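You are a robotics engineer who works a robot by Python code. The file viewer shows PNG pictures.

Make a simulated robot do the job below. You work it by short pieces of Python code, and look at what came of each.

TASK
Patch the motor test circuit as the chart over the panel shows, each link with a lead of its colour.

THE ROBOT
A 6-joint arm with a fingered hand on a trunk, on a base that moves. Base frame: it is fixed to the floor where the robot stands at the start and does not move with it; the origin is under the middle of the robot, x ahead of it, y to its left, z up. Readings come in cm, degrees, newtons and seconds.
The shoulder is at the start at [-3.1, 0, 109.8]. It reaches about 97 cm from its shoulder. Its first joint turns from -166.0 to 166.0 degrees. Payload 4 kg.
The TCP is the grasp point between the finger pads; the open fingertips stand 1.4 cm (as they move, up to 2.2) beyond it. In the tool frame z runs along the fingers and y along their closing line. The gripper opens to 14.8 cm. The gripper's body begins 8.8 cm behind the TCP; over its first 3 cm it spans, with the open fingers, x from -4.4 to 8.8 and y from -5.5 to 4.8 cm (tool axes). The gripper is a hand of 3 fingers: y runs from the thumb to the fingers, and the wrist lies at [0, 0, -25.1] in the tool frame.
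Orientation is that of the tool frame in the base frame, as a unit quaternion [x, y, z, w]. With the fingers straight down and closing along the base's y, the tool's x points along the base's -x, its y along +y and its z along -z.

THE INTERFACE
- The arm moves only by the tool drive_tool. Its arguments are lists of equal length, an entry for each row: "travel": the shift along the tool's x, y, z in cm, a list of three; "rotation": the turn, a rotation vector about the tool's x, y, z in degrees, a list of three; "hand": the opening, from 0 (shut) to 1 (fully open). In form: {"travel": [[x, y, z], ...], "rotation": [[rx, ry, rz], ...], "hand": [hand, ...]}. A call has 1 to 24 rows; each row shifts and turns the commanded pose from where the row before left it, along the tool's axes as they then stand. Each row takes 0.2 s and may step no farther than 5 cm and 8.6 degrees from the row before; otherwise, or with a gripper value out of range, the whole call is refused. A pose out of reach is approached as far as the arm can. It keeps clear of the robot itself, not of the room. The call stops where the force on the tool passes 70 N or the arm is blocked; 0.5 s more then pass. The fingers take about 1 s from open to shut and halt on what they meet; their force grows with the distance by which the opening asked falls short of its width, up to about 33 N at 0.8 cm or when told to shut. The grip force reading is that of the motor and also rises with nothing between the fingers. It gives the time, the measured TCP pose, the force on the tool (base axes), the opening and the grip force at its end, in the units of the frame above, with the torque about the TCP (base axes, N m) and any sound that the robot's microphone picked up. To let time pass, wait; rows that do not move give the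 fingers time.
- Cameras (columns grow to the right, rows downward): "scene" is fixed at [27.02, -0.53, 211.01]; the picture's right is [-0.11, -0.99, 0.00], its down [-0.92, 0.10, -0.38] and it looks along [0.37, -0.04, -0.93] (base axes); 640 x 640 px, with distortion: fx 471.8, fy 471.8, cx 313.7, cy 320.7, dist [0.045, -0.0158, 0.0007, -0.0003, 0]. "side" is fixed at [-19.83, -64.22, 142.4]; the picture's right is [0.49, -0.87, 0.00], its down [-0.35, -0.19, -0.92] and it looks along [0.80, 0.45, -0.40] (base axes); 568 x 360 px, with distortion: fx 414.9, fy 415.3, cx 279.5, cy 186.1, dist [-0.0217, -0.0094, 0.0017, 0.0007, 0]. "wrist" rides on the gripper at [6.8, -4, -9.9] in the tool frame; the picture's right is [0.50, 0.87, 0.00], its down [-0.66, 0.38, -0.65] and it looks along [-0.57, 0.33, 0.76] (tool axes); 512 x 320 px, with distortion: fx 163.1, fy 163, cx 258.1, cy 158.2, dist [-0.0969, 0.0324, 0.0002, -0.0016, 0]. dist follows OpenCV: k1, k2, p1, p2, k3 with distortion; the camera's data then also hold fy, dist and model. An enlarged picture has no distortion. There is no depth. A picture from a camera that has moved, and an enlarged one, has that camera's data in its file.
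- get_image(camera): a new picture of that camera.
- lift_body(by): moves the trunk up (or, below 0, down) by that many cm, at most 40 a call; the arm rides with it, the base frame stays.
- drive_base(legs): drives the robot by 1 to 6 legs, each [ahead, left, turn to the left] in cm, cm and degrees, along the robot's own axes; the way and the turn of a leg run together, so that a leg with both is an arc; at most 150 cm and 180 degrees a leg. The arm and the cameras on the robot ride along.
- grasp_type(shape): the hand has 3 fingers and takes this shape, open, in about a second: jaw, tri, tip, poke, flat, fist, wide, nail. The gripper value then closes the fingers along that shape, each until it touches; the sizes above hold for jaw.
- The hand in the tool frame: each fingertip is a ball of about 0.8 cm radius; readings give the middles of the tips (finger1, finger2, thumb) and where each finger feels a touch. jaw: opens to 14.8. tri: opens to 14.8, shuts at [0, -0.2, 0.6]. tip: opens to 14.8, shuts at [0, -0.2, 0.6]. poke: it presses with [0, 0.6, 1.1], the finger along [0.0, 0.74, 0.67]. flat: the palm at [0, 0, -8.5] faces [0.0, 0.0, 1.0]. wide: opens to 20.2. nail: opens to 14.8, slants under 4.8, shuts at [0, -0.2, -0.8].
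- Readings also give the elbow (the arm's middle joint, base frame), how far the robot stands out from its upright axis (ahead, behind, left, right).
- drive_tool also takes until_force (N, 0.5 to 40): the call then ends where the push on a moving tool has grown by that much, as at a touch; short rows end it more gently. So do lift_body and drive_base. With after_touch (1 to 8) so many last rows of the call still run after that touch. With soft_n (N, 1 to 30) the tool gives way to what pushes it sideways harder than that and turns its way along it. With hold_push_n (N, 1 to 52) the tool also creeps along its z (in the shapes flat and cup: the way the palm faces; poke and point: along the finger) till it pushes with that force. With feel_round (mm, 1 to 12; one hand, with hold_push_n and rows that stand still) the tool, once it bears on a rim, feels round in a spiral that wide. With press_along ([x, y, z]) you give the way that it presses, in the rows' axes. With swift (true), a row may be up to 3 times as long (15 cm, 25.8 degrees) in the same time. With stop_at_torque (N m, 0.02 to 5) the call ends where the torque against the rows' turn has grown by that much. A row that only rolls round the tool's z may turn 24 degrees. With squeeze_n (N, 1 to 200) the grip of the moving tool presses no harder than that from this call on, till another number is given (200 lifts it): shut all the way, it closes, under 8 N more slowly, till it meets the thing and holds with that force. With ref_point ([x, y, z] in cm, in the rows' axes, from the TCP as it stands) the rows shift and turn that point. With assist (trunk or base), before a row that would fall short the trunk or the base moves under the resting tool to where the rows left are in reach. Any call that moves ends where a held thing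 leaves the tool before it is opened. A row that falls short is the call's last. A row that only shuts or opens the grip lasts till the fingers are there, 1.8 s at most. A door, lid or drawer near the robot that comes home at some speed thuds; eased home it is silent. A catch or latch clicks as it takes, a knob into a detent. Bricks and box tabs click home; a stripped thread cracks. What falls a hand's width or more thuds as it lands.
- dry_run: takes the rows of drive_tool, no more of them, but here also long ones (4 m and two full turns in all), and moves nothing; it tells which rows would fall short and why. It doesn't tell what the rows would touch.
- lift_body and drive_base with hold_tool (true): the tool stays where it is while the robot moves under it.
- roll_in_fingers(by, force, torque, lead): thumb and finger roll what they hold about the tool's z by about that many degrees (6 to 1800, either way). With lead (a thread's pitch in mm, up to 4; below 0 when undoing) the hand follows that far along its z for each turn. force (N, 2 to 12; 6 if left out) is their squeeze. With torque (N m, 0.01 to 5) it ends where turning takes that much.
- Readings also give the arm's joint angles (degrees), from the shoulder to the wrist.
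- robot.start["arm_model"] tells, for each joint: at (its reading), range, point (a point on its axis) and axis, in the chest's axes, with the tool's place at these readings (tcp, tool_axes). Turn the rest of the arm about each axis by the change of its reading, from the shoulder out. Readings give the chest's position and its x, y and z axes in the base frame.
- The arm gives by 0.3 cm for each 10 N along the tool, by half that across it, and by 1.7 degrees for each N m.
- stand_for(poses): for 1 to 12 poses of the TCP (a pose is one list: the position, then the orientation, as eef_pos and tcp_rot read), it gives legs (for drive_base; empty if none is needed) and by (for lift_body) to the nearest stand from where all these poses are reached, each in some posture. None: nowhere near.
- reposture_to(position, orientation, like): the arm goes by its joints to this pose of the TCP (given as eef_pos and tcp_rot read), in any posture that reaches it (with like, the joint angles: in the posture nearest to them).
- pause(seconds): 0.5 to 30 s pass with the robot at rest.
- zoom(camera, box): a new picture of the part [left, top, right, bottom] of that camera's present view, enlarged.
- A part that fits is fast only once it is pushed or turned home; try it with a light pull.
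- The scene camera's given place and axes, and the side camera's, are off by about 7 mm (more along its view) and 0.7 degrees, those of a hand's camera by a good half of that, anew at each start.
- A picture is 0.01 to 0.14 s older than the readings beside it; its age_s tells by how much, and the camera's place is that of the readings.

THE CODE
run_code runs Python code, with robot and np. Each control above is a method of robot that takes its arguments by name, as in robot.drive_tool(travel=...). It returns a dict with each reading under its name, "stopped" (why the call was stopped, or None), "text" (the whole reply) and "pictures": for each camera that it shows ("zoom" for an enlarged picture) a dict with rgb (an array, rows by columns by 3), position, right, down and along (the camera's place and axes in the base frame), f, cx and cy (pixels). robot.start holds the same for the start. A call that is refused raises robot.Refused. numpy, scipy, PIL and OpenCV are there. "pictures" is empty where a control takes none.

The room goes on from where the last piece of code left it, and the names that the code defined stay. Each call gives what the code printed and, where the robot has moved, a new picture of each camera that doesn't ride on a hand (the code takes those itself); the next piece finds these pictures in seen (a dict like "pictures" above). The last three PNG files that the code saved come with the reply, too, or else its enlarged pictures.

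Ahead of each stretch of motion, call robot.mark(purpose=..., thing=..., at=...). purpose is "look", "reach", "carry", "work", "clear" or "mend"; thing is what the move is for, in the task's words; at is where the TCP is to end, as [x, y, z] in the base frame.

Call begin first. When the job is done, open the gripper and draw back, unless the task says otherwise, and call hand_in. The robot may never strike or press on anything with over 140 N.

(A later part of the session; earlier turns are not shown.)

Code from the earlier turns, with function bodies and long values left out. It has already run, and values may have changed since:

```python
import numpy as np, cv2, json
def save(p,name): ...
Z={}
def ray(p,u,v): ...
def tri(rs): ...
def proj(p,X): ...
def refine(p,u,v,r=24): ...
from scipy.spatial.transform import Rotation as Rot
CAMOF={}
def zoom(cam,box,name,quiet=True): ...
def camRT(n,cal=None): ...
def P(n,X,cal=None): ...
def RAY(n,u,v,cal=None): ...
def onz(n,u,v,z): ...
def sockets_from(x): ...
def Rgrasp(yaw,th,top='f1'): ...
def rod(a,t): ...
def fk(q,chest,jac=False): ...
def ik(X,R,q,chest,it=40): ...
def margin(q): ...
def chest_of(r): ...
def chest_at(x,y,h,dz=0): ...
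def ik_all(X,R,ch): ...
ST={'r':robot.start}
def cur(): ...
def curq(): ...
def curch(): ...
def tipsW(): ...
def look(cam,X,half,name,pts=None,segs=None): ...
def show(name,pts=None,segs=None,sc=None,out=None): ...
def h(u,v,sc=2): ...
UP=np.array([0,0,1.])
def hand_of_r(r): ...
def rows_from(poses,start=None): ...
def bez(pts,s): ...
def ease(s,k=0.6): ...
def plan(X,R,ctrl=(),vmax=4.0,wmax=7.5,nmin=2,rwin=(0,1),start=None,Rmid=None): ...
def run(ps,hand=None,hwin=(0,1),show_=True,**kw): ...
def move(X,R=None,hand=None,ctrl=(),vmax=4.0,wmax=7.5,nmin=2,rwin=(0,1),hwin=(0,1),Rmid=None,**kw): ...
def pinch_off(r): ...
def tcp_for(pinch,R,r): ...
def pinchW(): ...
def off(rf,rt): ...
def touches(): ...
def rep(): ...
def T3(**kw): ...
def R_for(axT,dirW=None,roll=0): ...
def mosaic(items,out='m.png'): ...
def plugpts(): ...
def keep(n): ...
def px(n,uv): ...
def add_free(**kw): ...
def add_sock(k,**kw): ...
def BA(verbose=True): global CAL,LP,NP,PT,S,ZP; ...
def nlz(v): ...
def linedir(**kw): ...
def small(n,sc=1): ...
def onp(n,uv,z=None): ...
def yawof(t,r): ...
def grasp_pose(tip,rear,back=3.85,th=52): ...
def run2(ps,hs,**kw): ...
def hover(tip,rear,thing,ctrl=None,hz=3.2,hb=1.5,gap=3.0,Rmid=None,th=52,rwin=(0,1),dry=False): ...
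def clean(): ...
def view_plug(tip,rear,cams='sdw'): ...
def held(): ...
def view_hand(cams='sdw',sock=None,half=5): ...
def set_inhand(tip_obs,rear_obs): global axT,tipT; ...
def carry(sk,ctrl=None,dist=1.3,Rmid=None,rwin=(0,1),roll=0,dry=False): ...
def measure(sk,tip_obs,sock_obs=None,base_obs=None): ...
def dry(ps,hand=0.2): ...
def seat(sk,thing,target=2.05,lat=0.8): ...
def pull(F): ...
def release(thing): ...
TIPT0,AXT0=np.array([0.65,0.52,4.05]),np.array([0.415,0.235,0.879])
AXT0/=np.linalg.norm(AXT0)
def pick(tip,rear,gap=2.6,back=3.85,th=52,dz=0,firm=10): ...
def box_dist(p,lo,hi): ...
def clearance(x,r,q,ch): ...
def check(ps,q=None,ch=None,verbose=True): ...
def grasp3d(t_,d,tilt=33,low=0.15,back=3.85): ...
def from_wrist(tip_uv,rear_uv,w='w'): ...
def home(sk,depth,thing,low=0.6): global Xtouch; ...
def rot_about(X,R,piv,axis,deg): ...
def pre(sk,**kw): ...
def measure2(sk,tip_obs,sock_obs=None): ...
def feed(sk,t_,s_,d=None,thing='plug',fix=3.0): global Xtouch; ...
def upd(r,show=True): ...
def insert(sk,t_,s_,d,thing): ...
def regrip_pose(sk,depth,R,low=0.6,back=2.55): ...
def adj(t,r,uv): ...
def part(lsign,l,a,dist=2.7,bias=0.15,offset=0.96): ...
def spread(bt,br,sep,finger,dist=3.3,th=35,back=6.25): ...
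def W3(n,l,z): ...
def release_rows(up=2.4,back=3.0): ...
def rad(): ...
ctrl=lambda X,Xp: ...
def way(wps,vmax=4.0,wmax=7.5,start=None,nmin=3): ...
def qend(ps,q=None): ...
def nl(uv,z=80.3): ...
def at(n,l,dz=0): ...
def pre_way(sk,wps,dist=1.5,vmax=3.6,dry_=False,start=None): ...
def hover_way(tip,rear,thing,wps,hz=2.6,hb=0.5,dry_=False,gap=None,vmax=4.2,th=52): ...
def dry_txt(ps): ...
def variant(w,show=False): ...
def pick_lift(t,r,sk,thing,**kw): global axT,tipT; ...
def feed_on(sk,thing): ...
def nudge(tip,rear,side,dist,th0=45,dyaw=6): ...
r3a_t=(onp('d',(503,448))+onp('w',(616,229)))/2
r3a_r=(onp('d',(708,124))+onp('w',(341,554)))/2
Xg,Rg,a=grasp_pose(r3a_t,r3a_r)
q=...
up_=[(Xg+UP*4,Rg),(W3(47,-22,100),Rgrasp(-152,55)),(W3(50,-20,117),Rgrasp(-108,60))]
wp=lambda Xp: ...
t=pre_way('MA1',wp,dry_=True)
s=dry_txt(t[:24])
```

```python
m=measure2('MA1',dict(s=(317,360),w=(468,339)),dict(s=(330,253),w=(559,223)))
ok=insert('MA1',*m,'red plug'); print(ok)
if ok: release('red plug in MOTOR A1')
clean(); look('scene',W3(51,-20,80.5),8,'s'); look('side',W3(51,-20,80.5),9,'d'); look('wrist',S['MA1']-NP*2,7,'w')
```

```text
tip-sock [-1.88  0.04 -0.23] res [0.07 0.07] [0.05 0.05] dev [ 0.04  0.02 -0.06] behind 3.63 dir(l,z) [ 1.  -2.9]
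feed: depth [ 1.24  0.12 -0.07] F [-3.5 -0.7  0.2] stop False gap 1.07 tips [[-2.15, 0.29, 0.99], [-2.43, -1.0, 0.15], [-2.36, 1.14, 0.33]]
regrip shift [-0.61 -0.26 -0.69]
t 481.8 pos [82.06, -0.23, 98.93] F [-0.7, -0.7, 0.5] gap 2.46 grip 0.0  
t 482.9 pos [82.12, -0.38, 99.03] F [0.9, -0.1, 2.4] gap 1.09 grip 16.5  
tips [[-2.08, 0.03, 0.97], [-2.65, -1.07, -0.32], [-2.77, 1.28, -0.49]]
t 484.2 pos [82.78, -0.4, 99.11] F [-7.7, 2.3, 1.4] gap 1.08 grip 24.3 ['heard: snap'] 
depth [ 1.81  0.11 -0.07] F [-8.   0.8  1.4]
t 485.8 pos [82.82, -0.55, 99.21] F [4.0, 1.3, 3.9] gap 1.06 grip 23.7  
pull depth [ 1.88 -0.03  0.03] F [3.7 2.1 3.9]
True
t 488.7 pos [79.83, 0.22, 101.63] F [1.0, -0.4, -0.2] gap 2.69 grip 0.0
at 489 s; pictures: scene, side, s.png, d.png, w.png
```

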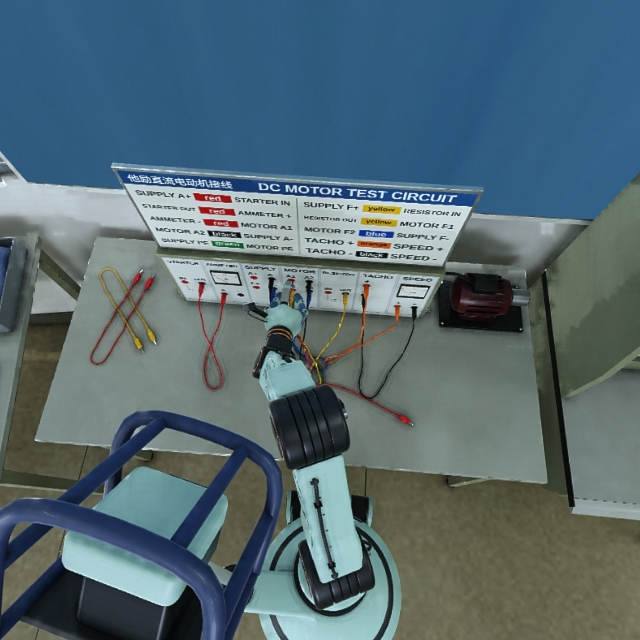

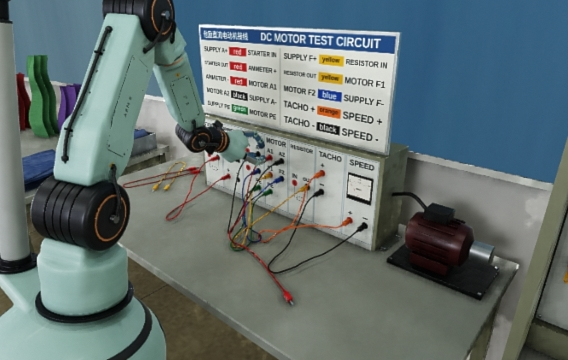

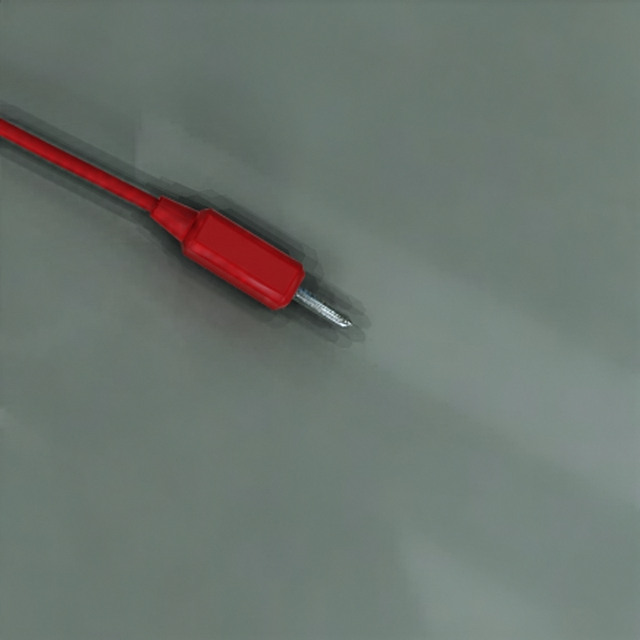

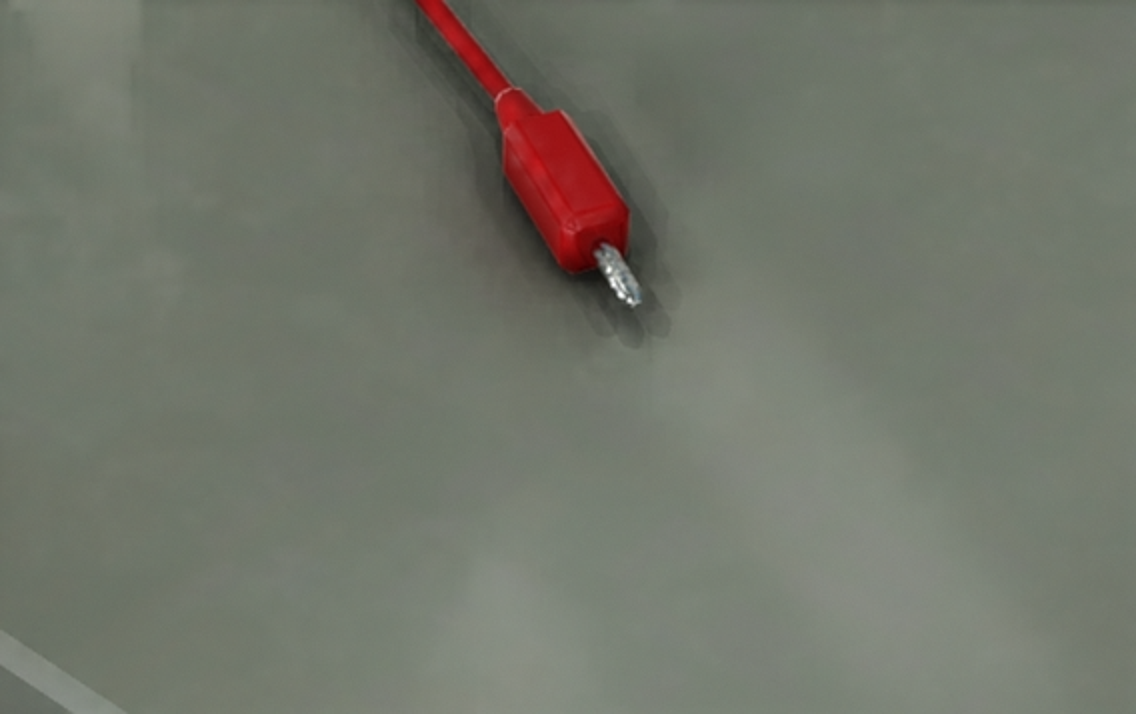

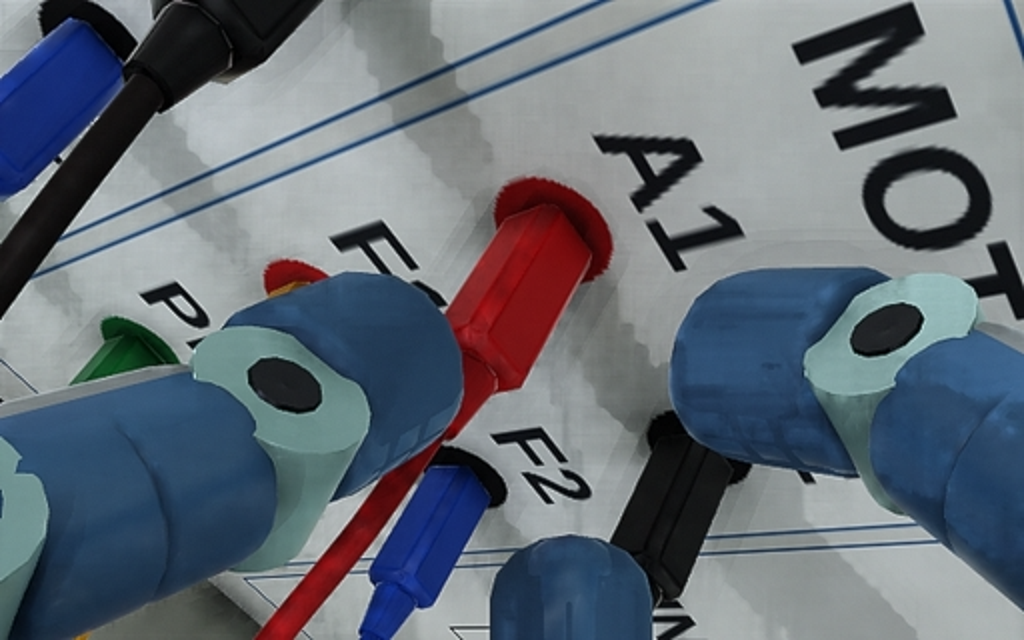

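```python
r3b_t,e=T3(s=(350,325),d=(635,301)); r3b_r,e2=T3(s=(157,207),d=(510,102)); print(nlz(r3b_t).round(2),nlz(r3b_r).round(2),np.round(e,2),np.round(e2,2),np.linalg.norm(r3b_t-r3b_r),yawof(r3b_t,r3b_r))
r3b_t[2]=ZP; r3b_r[2]=ZP; y=yawof(r3b_t,r3b_r)
wp=lambda Xg,a:[(W3(72,12,105),Rgrasp(-30,58)),(W3(61,-4,100),Rgrasp(-80,54)),(Xg+UP*7-a*2,Rgrasp(y+10,52))]
t=hover_way(r3b_t,r3b_r,'second red plug',wp,dry_=True); s=dry_txt(t[:24]); print(s)
if s.startswith('every'):
    hover_way(r3b_t,r3b_r,'second red plug',wp); clean(); view_plug(r3b_t,r3b_r,'w')
```

```text
[ 51.35 -20.23  80.76] [ 53.93 -15.4   80.73] [0.04 0.04] [0.04 0.04] 5.478435817444081 -129.27460374306204
plan: n 18 err 0.0 margin 18 maxstep 15 min|J6| 42 q [ -1.  40. 115. 128. -61.  44.] clear (np.float64(6.3), 'table:2', 17)
every row is in reach
plan: n 18 err 0.0 margin 18 maxstep 15 min|J6| 42 q [ -1.  40. 115. 128. -61.  44.] clear (np.float64(6.3), 'table:2', 17)
t 492.7 pos [48.88, -26.6, 84.41] F [-0.2, -0.5, 0.0] gap 2.7 grip 0.0  
[2.21, 2.11, 2.18]
at 493 s; pictures: scene, side, w.png
```

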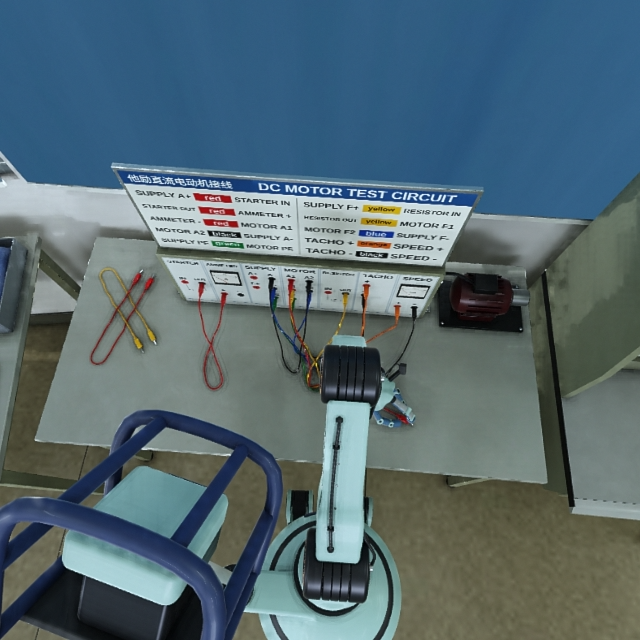

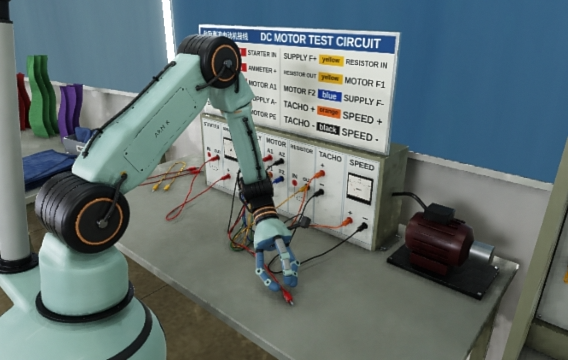

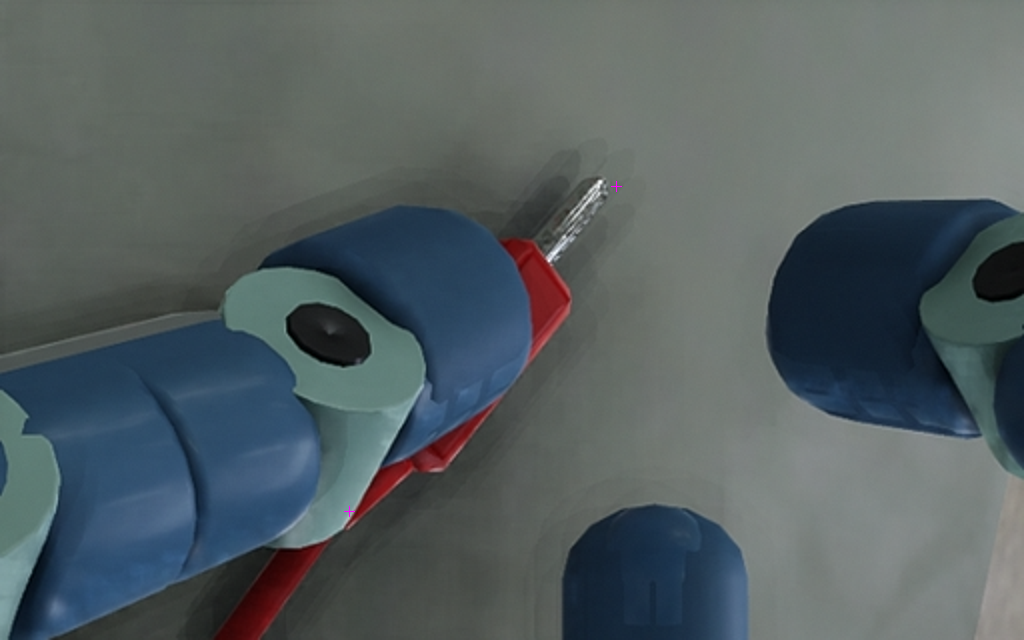

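```python
d_=onp('w',(604,180))-r3b_t; print(d_.round(2)); r3b_t=r3b_t+d_*0.7; r3b_r=r3b_r+d_*0.6
Xg,Rg,a=grasp_pose(r3b_t,r3b_r)
wp=lambda Xp:[(Xg+UP*4,Rg),(W3(55,-3,98),Rgrasp(-92,55)),(W3(63,22,102),Rgrasp(-45,58)),(Xp-NP*7+UP*4.5-LP*0.3,Rgrasp(-14,57)),(Xp-NP*2.3+UP*0.6,None)]
tipT,axT=TIPT0.copy(),AXT0.copy()
t=pre_way('AM-',wp,dry_=True,start=(Xg,Rg)); s=dry_txt(([(Xg,Rg)]+t[1::2])[:24]); print(s)
if s.startswith('every') and check(t) and pick_lift(r3b_t,r3b_r,'AM-','second red plug',firm=17,gap=2.7):
    pre_way('AM-',wp); clean(); view_hand('sw',sock='AM-')
```

```text
[ 0.22 -0.04  0.  ]
plan: n 27 err 0.0 margin 16 maxstep 11 min|J6| 48 q [-39.  44. 106.  52. -49.  36.] clear (np.float64(4.4), 'table:2', 0)
every row is in reach
plan: n 27 err 0.0 margin 16 maxstep 11 min|J6| 48 q [-39.  44. 106.  52. -49.  36.] clear (np.float64(4.4), 'table:2', 0)
t 493.7 pos [48.98, -26.86, 82.25] F [0.4, -0.8, 2.2] gap 2.7 grip 0.1  
t 495.4 pos [49.08, -26.87, 81.56] F [0.1, -1.9, 8.9] gap 1.22 grip 3.0  
tipsW [[48.56, -27.5, 81.84], [47.99, -26.02, 80.79], [49.86, -27.44, 80.84]]
touchW [[48.32, -27.73, 81.08], [48.24, -26.36, 80.59], [49.43, -27.51, 80.11]]
t 496.3 pos [49.03, -26.76, 81.68] F [-0.6, -0.2, 7.7] gap 1.23 grip 16.7  
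tipsW [[48.58, -27.4, 81.94], [48.05, -26.13, 81.06], [49.78, -27.33, 81.05]]
touchW [[48.16, -27.7, 81.25], [48.46, -26.26, 81.02], [49.46, -27.04, 81.05]]
err [-0.12 -0.06  0.  ]
picked True [-0.88 -0.89]
plan: n 28 err 0.0 margin 16 maxstep 10 min|J6| 49 q [-39.  44. 107.  52. -49.  36.] clear (np.float64(4.3), 'table:2', 0)
t 503.0 pos [82.68, 14.83, 88.46] F [-0.6, -0.2, 0.0] gap 1.13 grip 11.9  
gap 1.13 grip 11.9
at 503 s; pictures: scene, side, s.png, w.png
```

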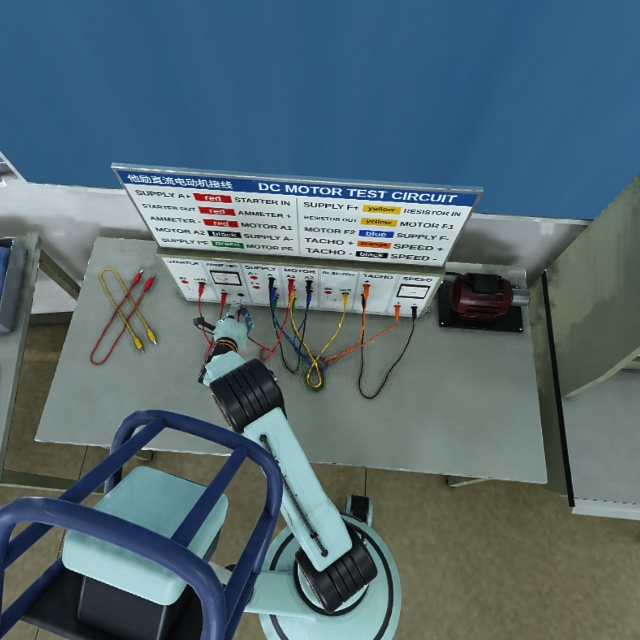

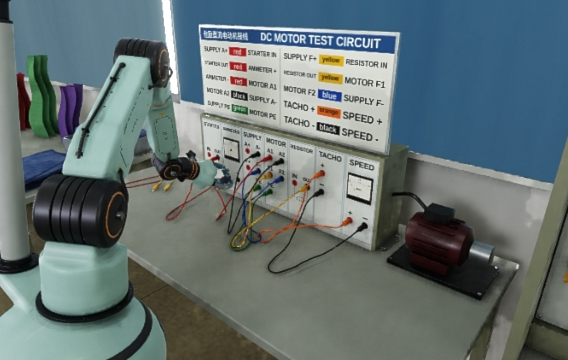

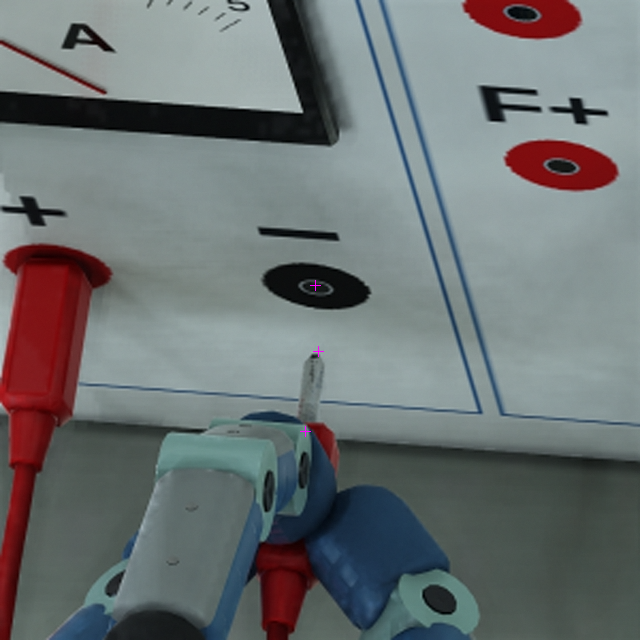

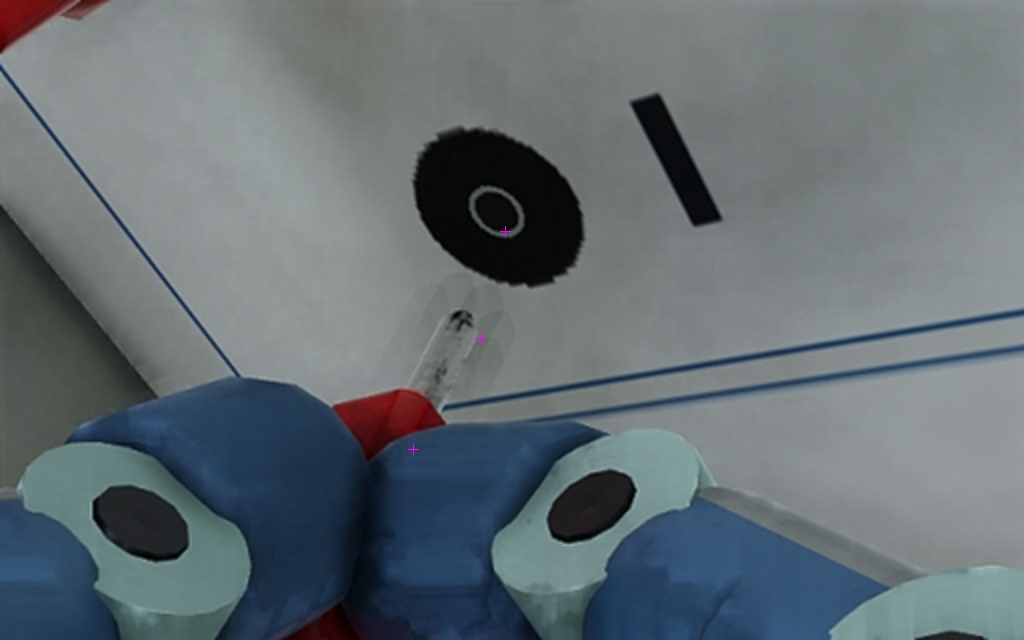

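```python
m=measure2('AM-',dict(s=(315,353),w=(464,311)),dict(s=(316,287),w=(497,211)))
ok=insert('AM-',*m,'red plug'); print(ok)
if ok: release('red plug in AMMETER -')
clean(); look('scene',W3(76,62,80.5),22,'s'); look('side',W3(76,62,80.5),24,'d'); look('wrist',S['AM-']-NP*2,7,'w')
```

```text
tip-sock [-1.39 -0.21  0.14] res [0.09 0.09] [0.1 0.1] dev [ 0.13  0.08 -0.17] behind 4.0 dir(l,z) [ 2. -5.]
feed: depth [1.15 0.07 0.01] F [-4.   0.5  2. ] stop False gap 0.91 tips [[-2.75, 0.37, 0.97], [-2.72, -0.92, 0.28], [-2.73, 1.21, 0.26]]
regrip shift [-0.33 -0.27 -0.72]
t 507.4 pos [85.12, 14.56, 87.22] F [0.7, -0.6, 0.3] gap 2.46 grip 0.1  
t 508.9 pos [85.07, 14.58, 87.24] F [2.3, 1.2, 1.7] gap 1.19 grip 24.1  
tips [[-2.01, -0.01, 1.09], [-2.74, -0.99, -0.39], [-2.73, 1.16, -0.58]]
t 510.3 pos [85.85, 14.47, 87.34] F [-9.6, 4.7, 1.2] gap 1.29 grip 24.2 ['heard: snap'] 
depth [ 1.85  0.04 -0.05] F [-10.3   2.7   1.2]
t 512.1 pos [85.69, 14.39, 87.25] F [5.3, 3.5, 0.4] gap 1.27 grip 23.9  
pull depth [ 1.71 -0.07 -0.14] F [4.5 4.5 0.4]
True
t 514.9 pos [82.62, 14.96, 89.69] F [-0.2, -0.1, -0.4] gap 2.57 grip 0.0
at 515 s; pictures: scene, side, s.png, d.png, w.png
```

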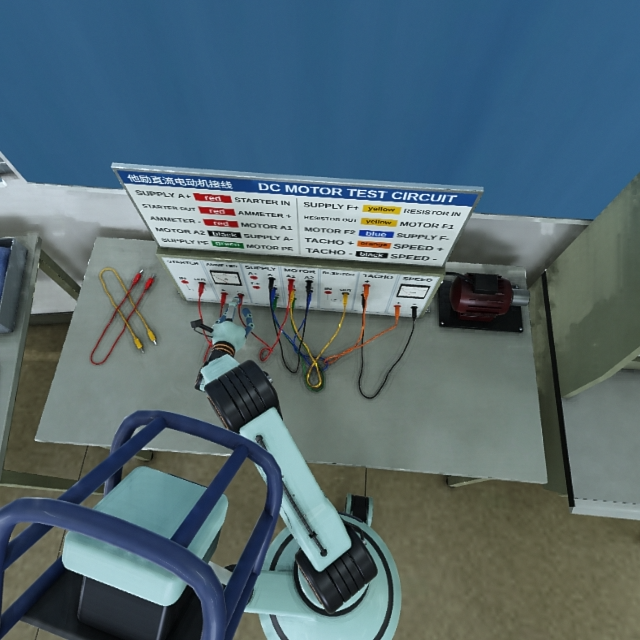

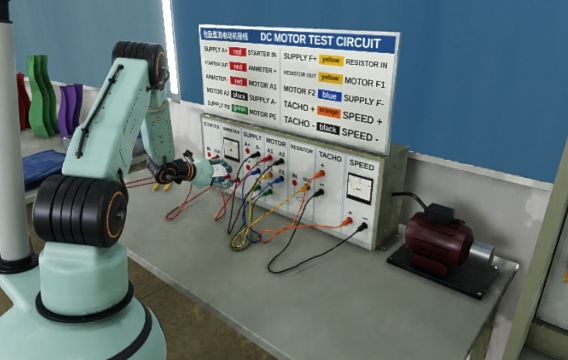

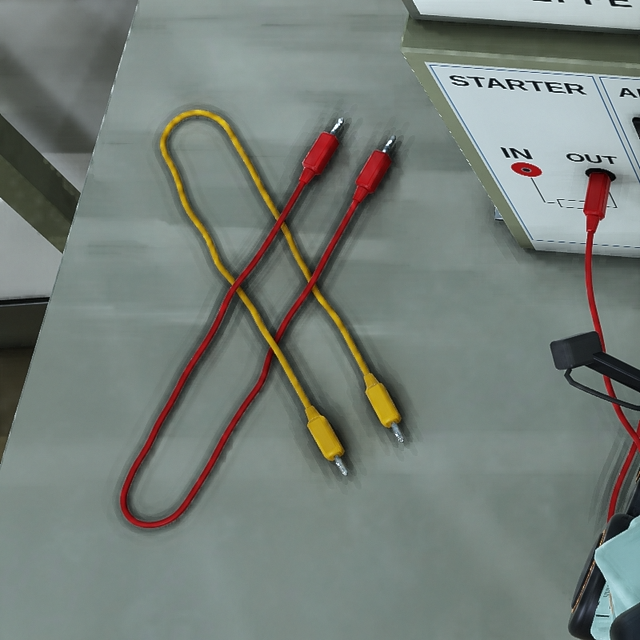

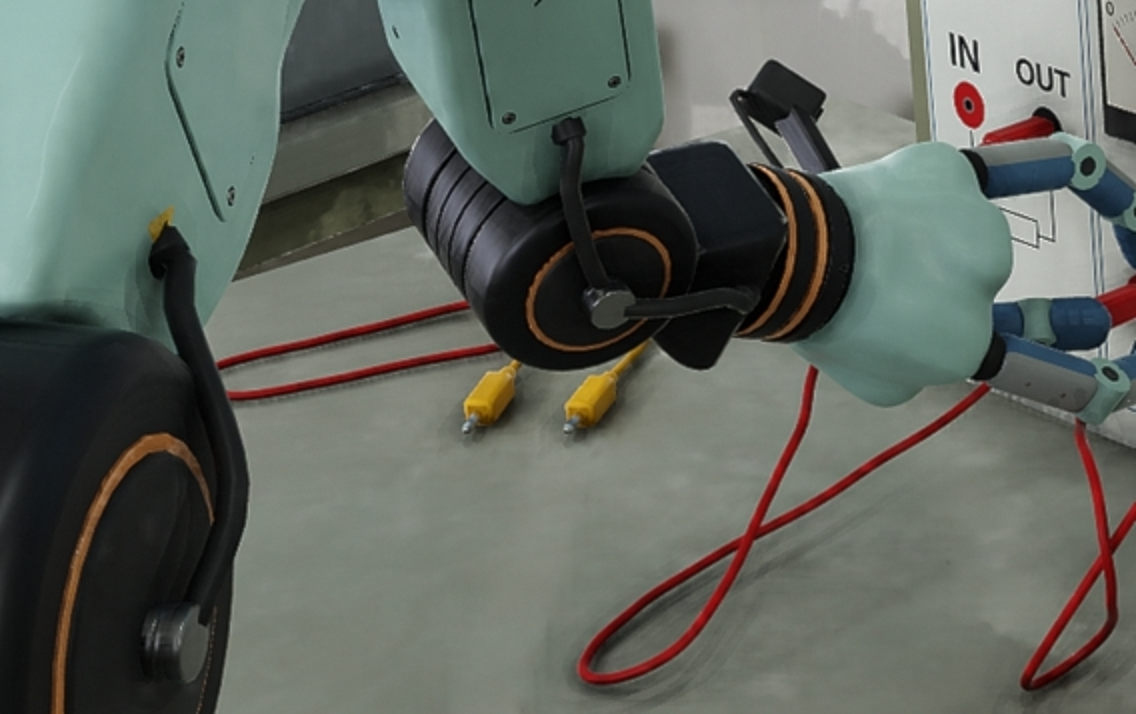

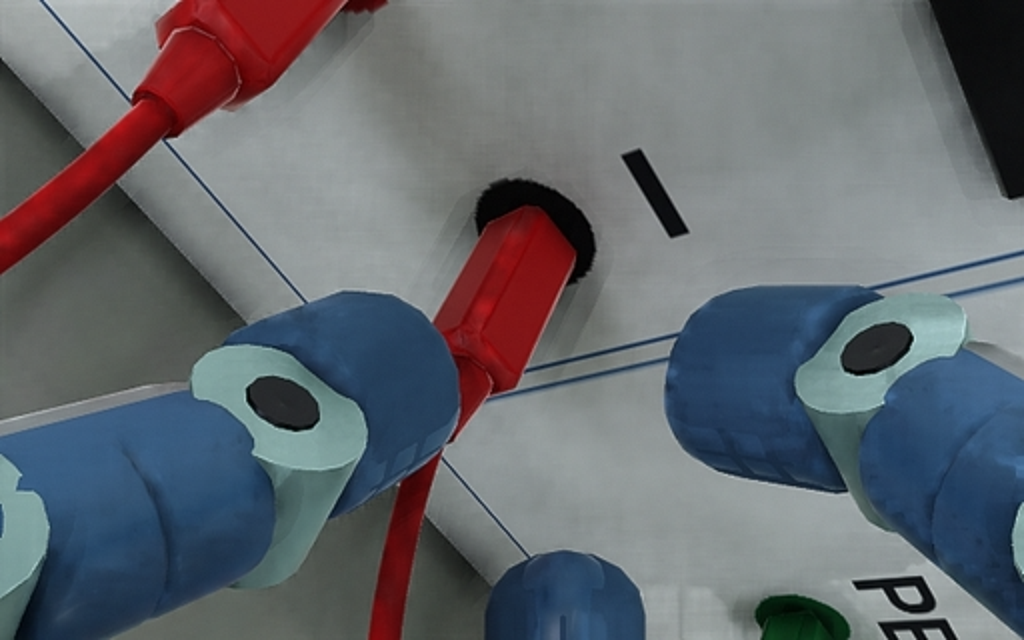

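```python
def nl(uv,z=80.3): return nlz(onp('s',uv,z))[:2].round(1).tolist()
print('crossings',[nl(p) for p in [(236,284),(281,220),(311,285),(274,346)]],'red loop',nl((140,524)),'yellow loop',nl((185,112)),'table edge',nl((0,468),80.1),nl((137,0),80.1))
clean(); look('scene',W3(90,61,80.7),7,'s'); look('scene',W3(70,57,80.7),7,'s2'); CAMOF['s2']='scene'
```

```text
crossings [[79.3, 68.2], [84.3, 66.2], [79.6, 63.0], [75.0, 64.5]] red loop [61.8, 70.4] yellow loop [92.2, 75.0] table edge [64.9, 80.7] [101.2, 80.9]
at 515 s; pictures: s.png, s2.png
```

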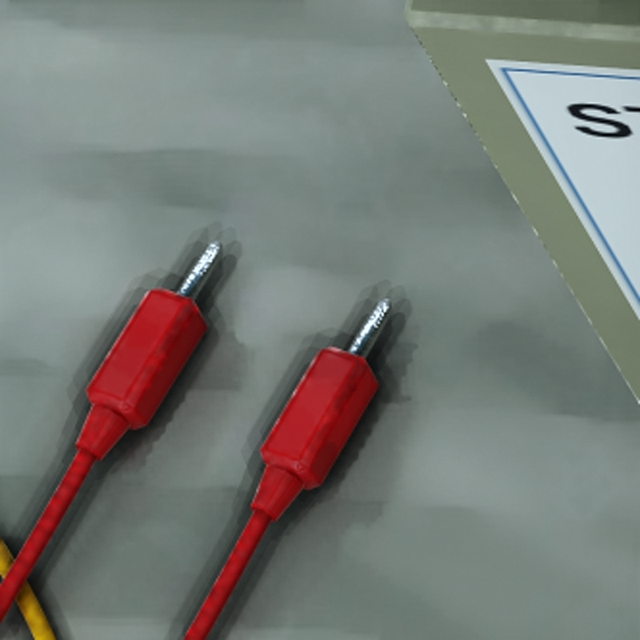

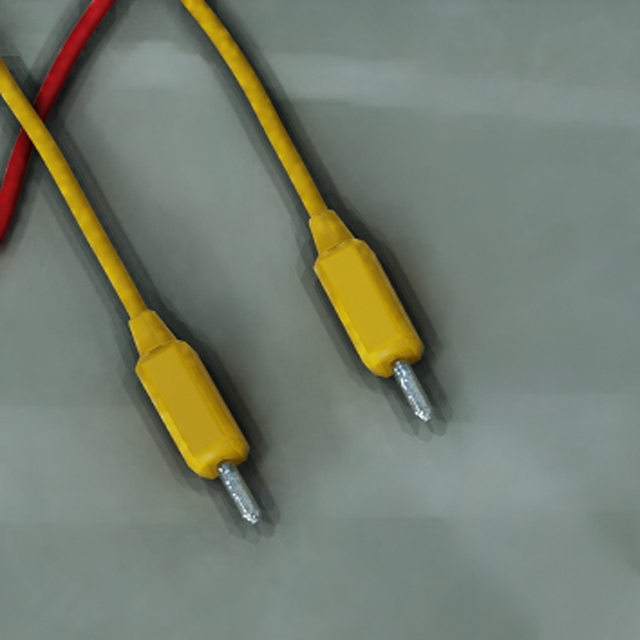

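```python
r1a_t,r1a_r=onp('s',(218,243)),onp('s',(88,453),80.85); r1b_t,r1b_r=onp('s',(389,299)),onp('s',(263,514),80.85)
y1a_t,y1a_r=onp('s2',(256,522)),onp('s2',(141,315),80.8); y1b_t,y1b_r=onp('s2',(428,419)),onp('s2',(321,215))
for t,r in[(r1a_t,r1a_r),(r1b_t,r1b_r),(y1a_t,y1a_r),(y1b_t,y1b_r)]: r[2]=ZP; print(nlz(t).round(2),nlz(r).round(2),np.linalg.norm(t-r).round(2),round(yawof(t,r),1))
Xg,Rg,a=grasp_pose(r1a_t,r1a_r); Ri=R_for(AXT0); Xp=S['ST_IN']-NP*1.5-Ri@TIPT0
def trial(dn,dl,wps,show=True):
    sh=NP*dn+LP*dl
    t0=way([(Xg-sh+UP*8,Rg),(Xg-sh,Rg)]); q=qend(t0)
    t=way([(x-sh,r) for x,r in wps],start=(Xg-sh,Rg)); k=int(np.ceil(len(t)/21)); pp=t[::-1][::k][::-1]
    s=dry_txt([t0[len(t0)//2],t0[-1]]+pp); print(dn,dl,'grasp q',q.round(0),s)
    if show:
        for i,(x,r) in enumerate(t):
            q,e=ik(x,r,q,curch())
            if any(x is p[0] for p in pp): print('  ',[x is p[0] for p in pp].index(True)+3,nlz(x+sh).round(0),q.round(0),round(e,2))
wps=[(Xg+UP*4,Rg),(W3(76,68,102),Rgrasp(-45,56)),(W3(62,68,124),Rgrasp(-65,66)),(W3(56,64,141),Rgrasp(-75,76)),(W3(53,50,139),Rgrasp(-70,76)),(W3(60,45,120),Rgrasp(-50,68)),(W3(70,45,101),Rgrasp(-20,60)),(Xp,Ri)]
trial(0,52,wps)
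```

```text
[92.4  63.44 80.73] [87.09 65.06 80.73] 5.55 -28.2
[91.34 59.45 80.73] [85.96 61.01 80.73] 5.6 -27.4
[66.11 57.39 80.73] [70.58 60.9  80.73] 5.68 -153.1
[68.73 54.18 80.73] [73.23 57.51 80.73] 5.6 -154.8
0 52 grasp q [-19.  51.  92.  60. -34.  26.] would fall short: row 12, 13, 14, 19, 20 (row 12: joint 5 at its end (1 is at the shoulder); short by 1.7 cm a
   3 [89. 65. 84.] [-19.  47.  93.  63. -33.  23.] 0.0
   4 [87. 65. 90.] [-22.  40.  97.  75. -37.  15.] 0.0
   5 [83. 66. 96.] [-28.  33. 102.  85. -45.  12.] 0.0
   6 [ 77.  68. 101.] [-34.  26. 107.  94. -53.  10.] 0.0
   7 [ 72.  68. 106.] [-40.  20. 110. 101. -64.   9.] 0.0
   8 [ 68.  68. 111.] [-45.  15. 110. 107. -74.   8.] 0.0
   9 [ 65.  68. 117.] [-50.  11. 107. 111. -85.   5.] 0.0
   10 [ 62.  68. 124.] [-54.   8. 102. 112. -97.   1.] 0.0
   11 [ 60.  68. 132.] [ -57.    6.   94.  110. -108.   -6.] 0.0
   12 [ 57.  66. 138.] [ -59.    4.   89.  105. -117.  -13.] 0.0
   13 [ 55.  62. 142.] [ -59.   -3.   93.  101. -120.  -16.] 0.0
   14 [ 53.  55. 141.] [ -55.  -15.  105.  101. -114.  -17.] 0.0
   15 [ 53.  49. 138.] [ -47.  -24.  118.  101. -102.  -16.] 0.0
   16 [ 55.  46. 132.] [-37. -29. 129. 101. -84. -15.] 0.0
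   17 [ 58.  45. 125.] [-27. -28. 137.  96. -66.  -8.] 0.0
   18 [ 61.  45. 118.] [-18. -22. 143.  84. -50.   4.] 0.0
   19 [ 64.  45. 111.] [ -7. -13. 148.  56. -38.  25.] 0.0
   20 [ 67.  45. 105.] [  2.  -2. 148.  21. -37.  50.] 0.0
   21 [ 71.  45. 100.] [  8.  10. 142.  -1. -41.  62.] 0.0
   22 [76. 45. 96.] [  9.  22. 134.  -9. -46.  64.] 0.0
   23 [78. 46. 94.] [ 10.  26. 129. -12. -46.  65.] 0.0
at 515 s; pictures: scene, side
```

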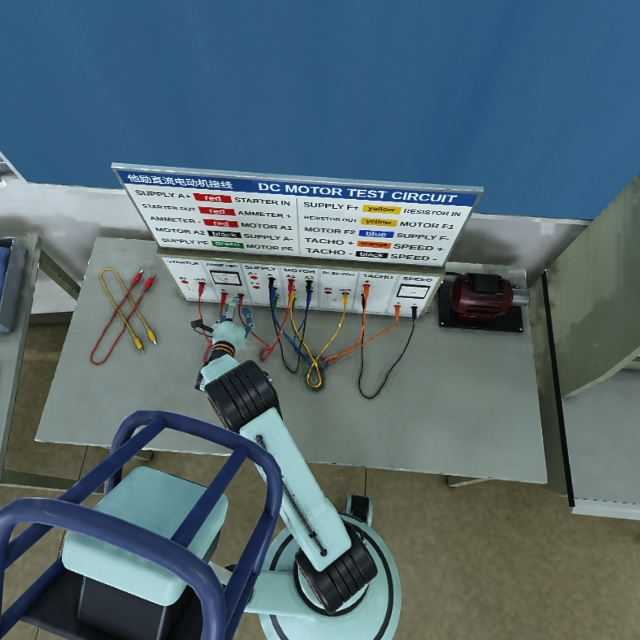

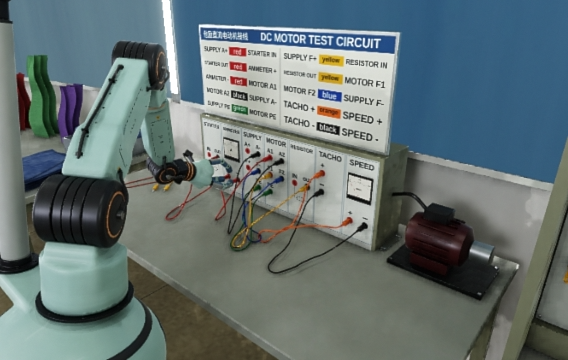

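```python
def qfor(X,R,dn,dl,seed):
    q,e=ik(X-NP*dn-LP*dl,R,seed,curch(),it=120); return q.round(0).tolist(),round(e,2),round(margin(q))
for dn,dl in [(0,45),(0,55),(0,62),(3,55),(3,62),(0,70)]:
    print('base',dn,dl)
    for nm,(t,r),seed in [('R1a',(r1a_t,r1a_r),[-20,50,90,60,-35,25]),('Y1a',(y1a_t,y1a_r),[-10,65,40,150,-100,40]),('Y1b',(y1b_t,y1b_r),[-10,65,40,150,-100,40])]:
        X_,R_,_=grasp_pose(t,r); print('  ',nm,qfor(X_,R_,dn,dl,seed))
    for sk in ['SF+','R_IN','SA+','ST_IN']:
        print('  ',sk,qfor(S[sk]+NP*1.8-Ri@TIPT0,Ri,dn,dl,[20,40,100,-40,-45,70]))
def pose7(X,R): return list(map(float,X))+Rot.from_matrix(R).as_quat().tolist()
print(robot.stand_for(poses=[pose7(*grasp_pose(y1a_t,y1a_r)[:2]),pose7(*grasp_pose(y1b_t,y1b_r)[:2]),pose7(Xg,Rg),pose7(Xp,Ri)])['text'])
```

```text
base 0 45
   R1a ([-26.0, 54.0, 85.0, 73.0, -37.0, 17.0], np.float64(0.0), 62)
   Y1a ([-22.0, 81.0, 23.0, 163.0, -118.0, 44.0], np.float64(0.0), -3)
   Y1b ([-18.0, 89.0, 5.0, 160.0, -127.0, 39.0], np.float64(1.63), -12)
   SF+ ([26.0, 32.0, 115.0, -37.0, -42.0, 80.0], np.float64(0.0), 32)
   R_IN ([44.0, 45.0, 90.0, -70.0, -44.0, 105.0], np.float64(0.0), 57)
   SA+ ([26.0, 25.0, 116.0, -43.0, -37.0, 87.0], np.float64(0.0), 31)
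   ST_IN ([-1.0, 28.0, 124.0, 1.0, -43.0, 59.0], np.float64(0.0), 23)
base 0 55
   R1a ([-16.0, 50.0, 94.0, 55.0, -34.0, 30.0], np.float64(0.0), 53)
   Y1a ([-14.0, 69.0, 48.0, 159.0, -104.0, 41.0], np.float64(0.0), 5)
   Y1b ([-11.0, 75.0, 34.0, 157.0, -110.0, 36.0], np.float64(0.0), 5)
   SF+ ([36.0, 38.0, 105.0, -54.0, -43.0, 92.0], np.float64(0.0), 42)
   R_IN ([51.0, 55.0, 68.0, -86.0, -47.0, 122.0], np.float64(0.0), 50)
   SA+ ([36.0, 31.0, 105.0, -61.0, -40.0, 100.0], np.float64(0.0), 42)
   ST_IN ([13.0, 29.0, 122.0, -18.0, -42.0, 69.0], np.float64(0.0), 25)
base 0 62
   R1a ([-9.0, 48.0, 98.0, 42.0, -32.0, 38.0], np.float64(0.0), 49)
   Y1a ([-8.0, 66.0, 54.0, 156.0, -99.0, 38.0], np.float64(0.0), 8)
   Y1b ([-5.0, 72.0, 41.0, 154.0, -104.0, 33.0], np.float64(0.0), 10)
   SF+ ([42.0, 42.0, 94.0, -66.0, -43.0, 101.0], np.float64(0.0), 53)
   R_IN ([54.0, 66.0, 45.0, -98.0, -50.0, 138.0], np.float64(0.0), 34)
   SA+ ([42.0, 36.0, 95.0, -72.0, -42.0, 110.0], np.float64(0.0), 52)
   ST_IN ([22.0, 31.0, 118.0, -31.0, -42.0, 76.0], np.float64(0.0), 29)
base 3 55
   R1a ([-17.0, 48.0, 101.0, 51.0, -37.0, 35.0], np.float64(0.0), 46)
   Y1a ([-15.0, 64.0, 60.0, 160.0, -97.0, 44.0], np.float64(0.0), 4)
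   Y1b ([-11.0, 67.0, 51.0, 159.0, -101.0, 41.0], np.float64(0.0), 5)
   SF+ ([38.0, 36.0, 110.0, -54.0, -46.0, 89.0], np.float64(0.0), 37)
   R_IN ([53.0, 53.0, 74.0, -84.0, -49.0, 117.0], np.float64(0.0), 55)
   SA+ ([39.0, 29.0, 110.0, -61.0, -42.0, 98.0], np.float64(0.0), 37)
   ST_IN ([14.0, 27.0, 127.0, -18.0, -46.0, 68.0], np.float64(0.0), 20)
base 3 62
   R1a ([-9.0, 46.0, 104.0, 39.0, -35.0, 42.0], np.float64(0.0), 43)
   Y1a ([-9.0, 61.0, 65.0, 156.0, -93.0, 41.0], np.float64(0.0), 8)
   Y1b ([-5.0, 65.0, 56.0, 155.0, -97.0, 37.0], np.float64(0.0), 9)
   SF+ ([44.0, 40.0, 100.0, -65.0, -46.0, 98.0], np.float64(0.0), 47)
   R_IN ([56.0, 63.0, 54.0, -95.0, -52.0, 131.0], np.float64(0.0), 41)
   SA+ ([45.0, 34.0, 100.0, -71.0, -44.0, 106.0], np.float64(0.0), 47)
   ST_IN ([24.0, 29.0, 123.0, -32.0, -46.0, 75.0], np.float64(0.0), 24)
base 0 70
   R1a ([-0.0, 48.0, 99.0, 28.0, -30.0, 46.0], np.float64(0.0), 48)
   Y1a ([-2.0, 65.0, 57.0, 152.0, -95.0, 33.0], np.float64(0.0), 12)
   Y1b ([2.0, 71.0, 42.0, 150.0, -101.0, 28.0], np.float64(0.0), 14)
   SF+ ([48.0, 50.0, 80.0, -78.0, -45.0, 113.0], np.float64(0.0), 59)
   R_IN ([58.0, 89.0, -2.0, -116.0, -58.0, 166.0], np.float64(3.19), -4)
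   SA+ ([48.0, 44.0, 80.0, -84.0, -45.0, 121.0], np.float64(0.0), 51)
   ST_IN ([31.0, 35.0, 110.0, -46.0, -42.0, 86.0], np.float64(0.0), 37)
legs: [[15.0, 37.5, 0.0]]
by: -20.0
at 515 s; pictures: scene, side
```

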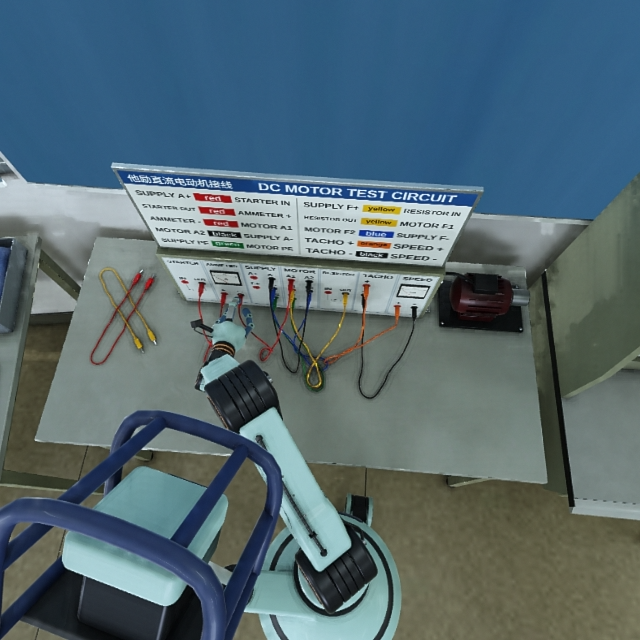

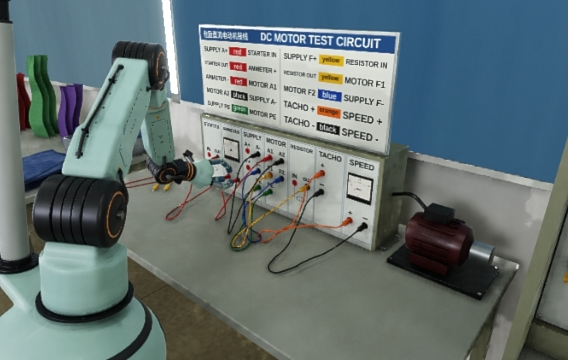

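```python
clean(); zoom('scene',[0,340,400,640],'s'); show('s'); print(Z['s']['rgb'].shape)
zoom('side',[0,100,300,290],'d'); show('d')
```

```text
(640, 640, 3)
at 515 s; pictures: s.png, d.png
```

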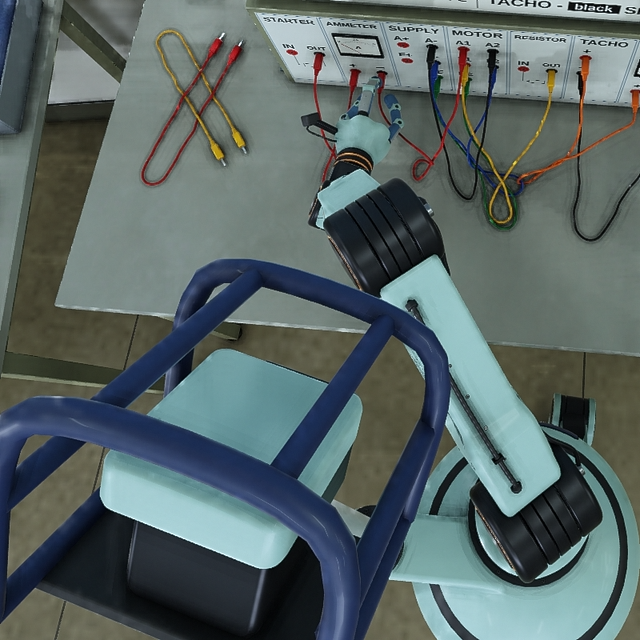

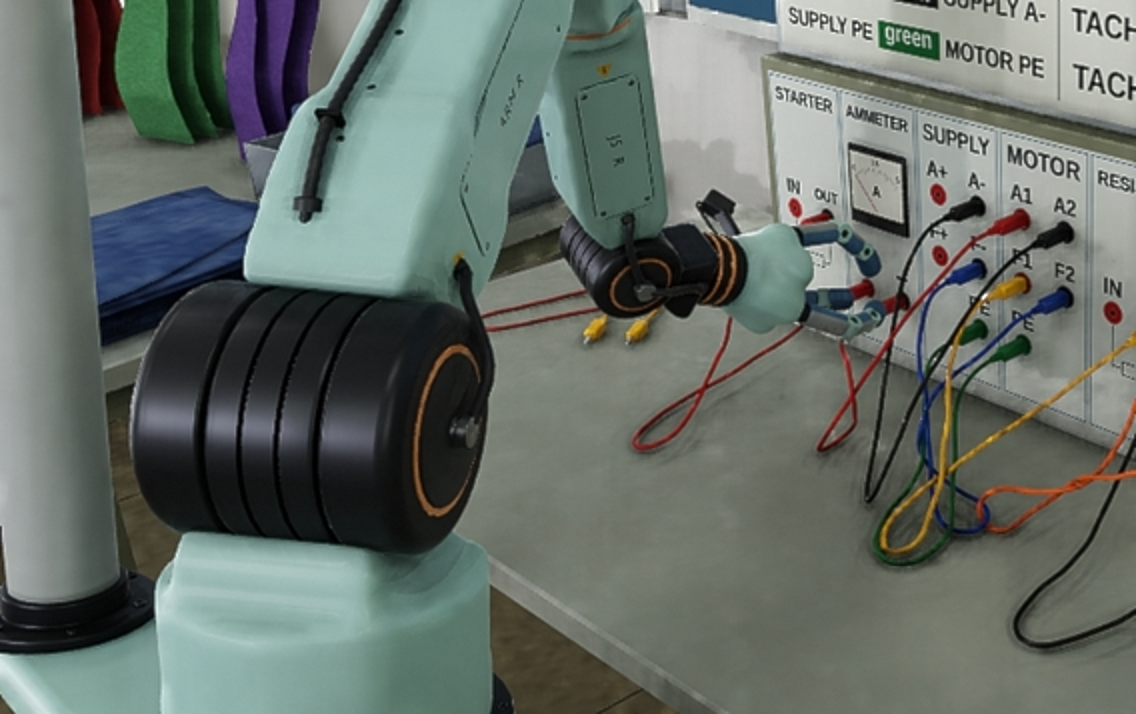

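```python
print('neighbour edge',[nlz(onp('s',p,80)).round(0) for p in [(55,60),(25,240),(3,375)]],[nlz(onp('s',p,75)).round(0) for p in [(25,240),(3,375)]])
print('its foot',nlz(onp('s',(125,378),0)).round(0),'own table foot',nlz(onp('s',(230,338),0)).round(0))
print('wheel pod',[nlz(onp('s',(575,395),z)).round(0) for z in (5,15)],'mast foot',[nlz(onp('s',(395,545),z)).round(0) for z in (85,95)],'drum front',[nlz(onp('s',(535,425),z)).round(0) for z in (60,80)])
print(ST['r']['stands out'])
```

```text
neighbour edge [array([85., 94., 80.]), array([50., 89., 80.]), array([28., 86., 80.])] [array([51., 92., 75.]), array([28., 89., 75.])]
its foot [ 31. 103.   0.] own table foot [43. 78.  0.]
wheel pod [array([ 36., -13.,   5.]), array([ 36., -12.,  15.])] mast foot [array([10., 19., 85.]), array([12., 18., 95.])] drum front [array([28., -1., 60.]), array([28., -0., 80.])]
[58.6, 29.3, 40.5, 26.0]
at 515 s; pictures: none, as the robot has not moved
```

```python
wps=[(Xg+UP*4,Rg),(W3(76,68,102),Rgrasp(-48,56)),(W3(62,69,124),Rgrasp(-64,62)),(W3(57,65,141),Rgrasp(-70,68)),(W3(55,57,139),Rgrasp(-78,66)),(W3(53,46,119),Rgrasp(-95,62)),(W3(61,39,103),Rgrasp(-62,58)),(W3(72,43,97),Rgrasp(-22,57)),(Xp-NP*2.3+UP*0.5,Ri),(Xp,Ri)]
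trial(0,60,wps)
```

```text
0 60 grasp q [-11.  49.  97.  46. -32.  35.] every row is in reach
   3 [89. 65. 82.] [-11.  48.  98.  47. -32.  35.] 0.0
   4 [87. 65. 90.] [-14.  38. 102.  62. -33.  23.] 0.0
   5 [81. 67. 97.] [-21.  27. 110.  81. -43.  15.] 0.0
   6 [ 74.  68. 104.] [-30.  17. 116.  95. -55.  12.] 0.0
   7 [ 68.  69. 111.] [-38.   8. 118. 105. -67.   7.] 0.0
   8 [ 63.  69. 120.] [-44.   0. 114. 112. -82.   0.] 0.0
   9 [ 60.  69. 131.] [-50.  -5. 103. 112. -98. -10.] 0.0
   10 [ 58.  67. 140.] [ -53.   -8.   95.  108. -108.  -20.] 0.0
   11 [ 55.  58. 140.] [ -43.  -16.  101.  109. -106.  -21.] 0.0
   12 [ 53.  51. 133.] [-30. -20. 114. 113. -97. -13.] 0.0
   13 [ 52.  48. 124.] [-20. -16. 125. 116. -88.  -1.] 0.0
   14 [ 54.  44. 114.] [-11. -11. 135. 108. -69.   9.] 0.0
   15 [ 59.  40. 106.] [  3.  -3. 143.  78. -46.  25.] 0.0
   16 [ 64.  39. 101.] [ 15.   6. 143.  35. -38.  47.] 0.0
   17 [69. 40. 99.] [ 22.  12. 139.  -0. -37.  64.] 0.0
   18 [74. 45. 96.] [ 22.  22. 133. -23. -44.  71.] 0.0
   19 [78. 46. 94.] [ 21.  28. 125. -28. -46.  73.] 0.0
at 515 s; pictures: scene, side
```

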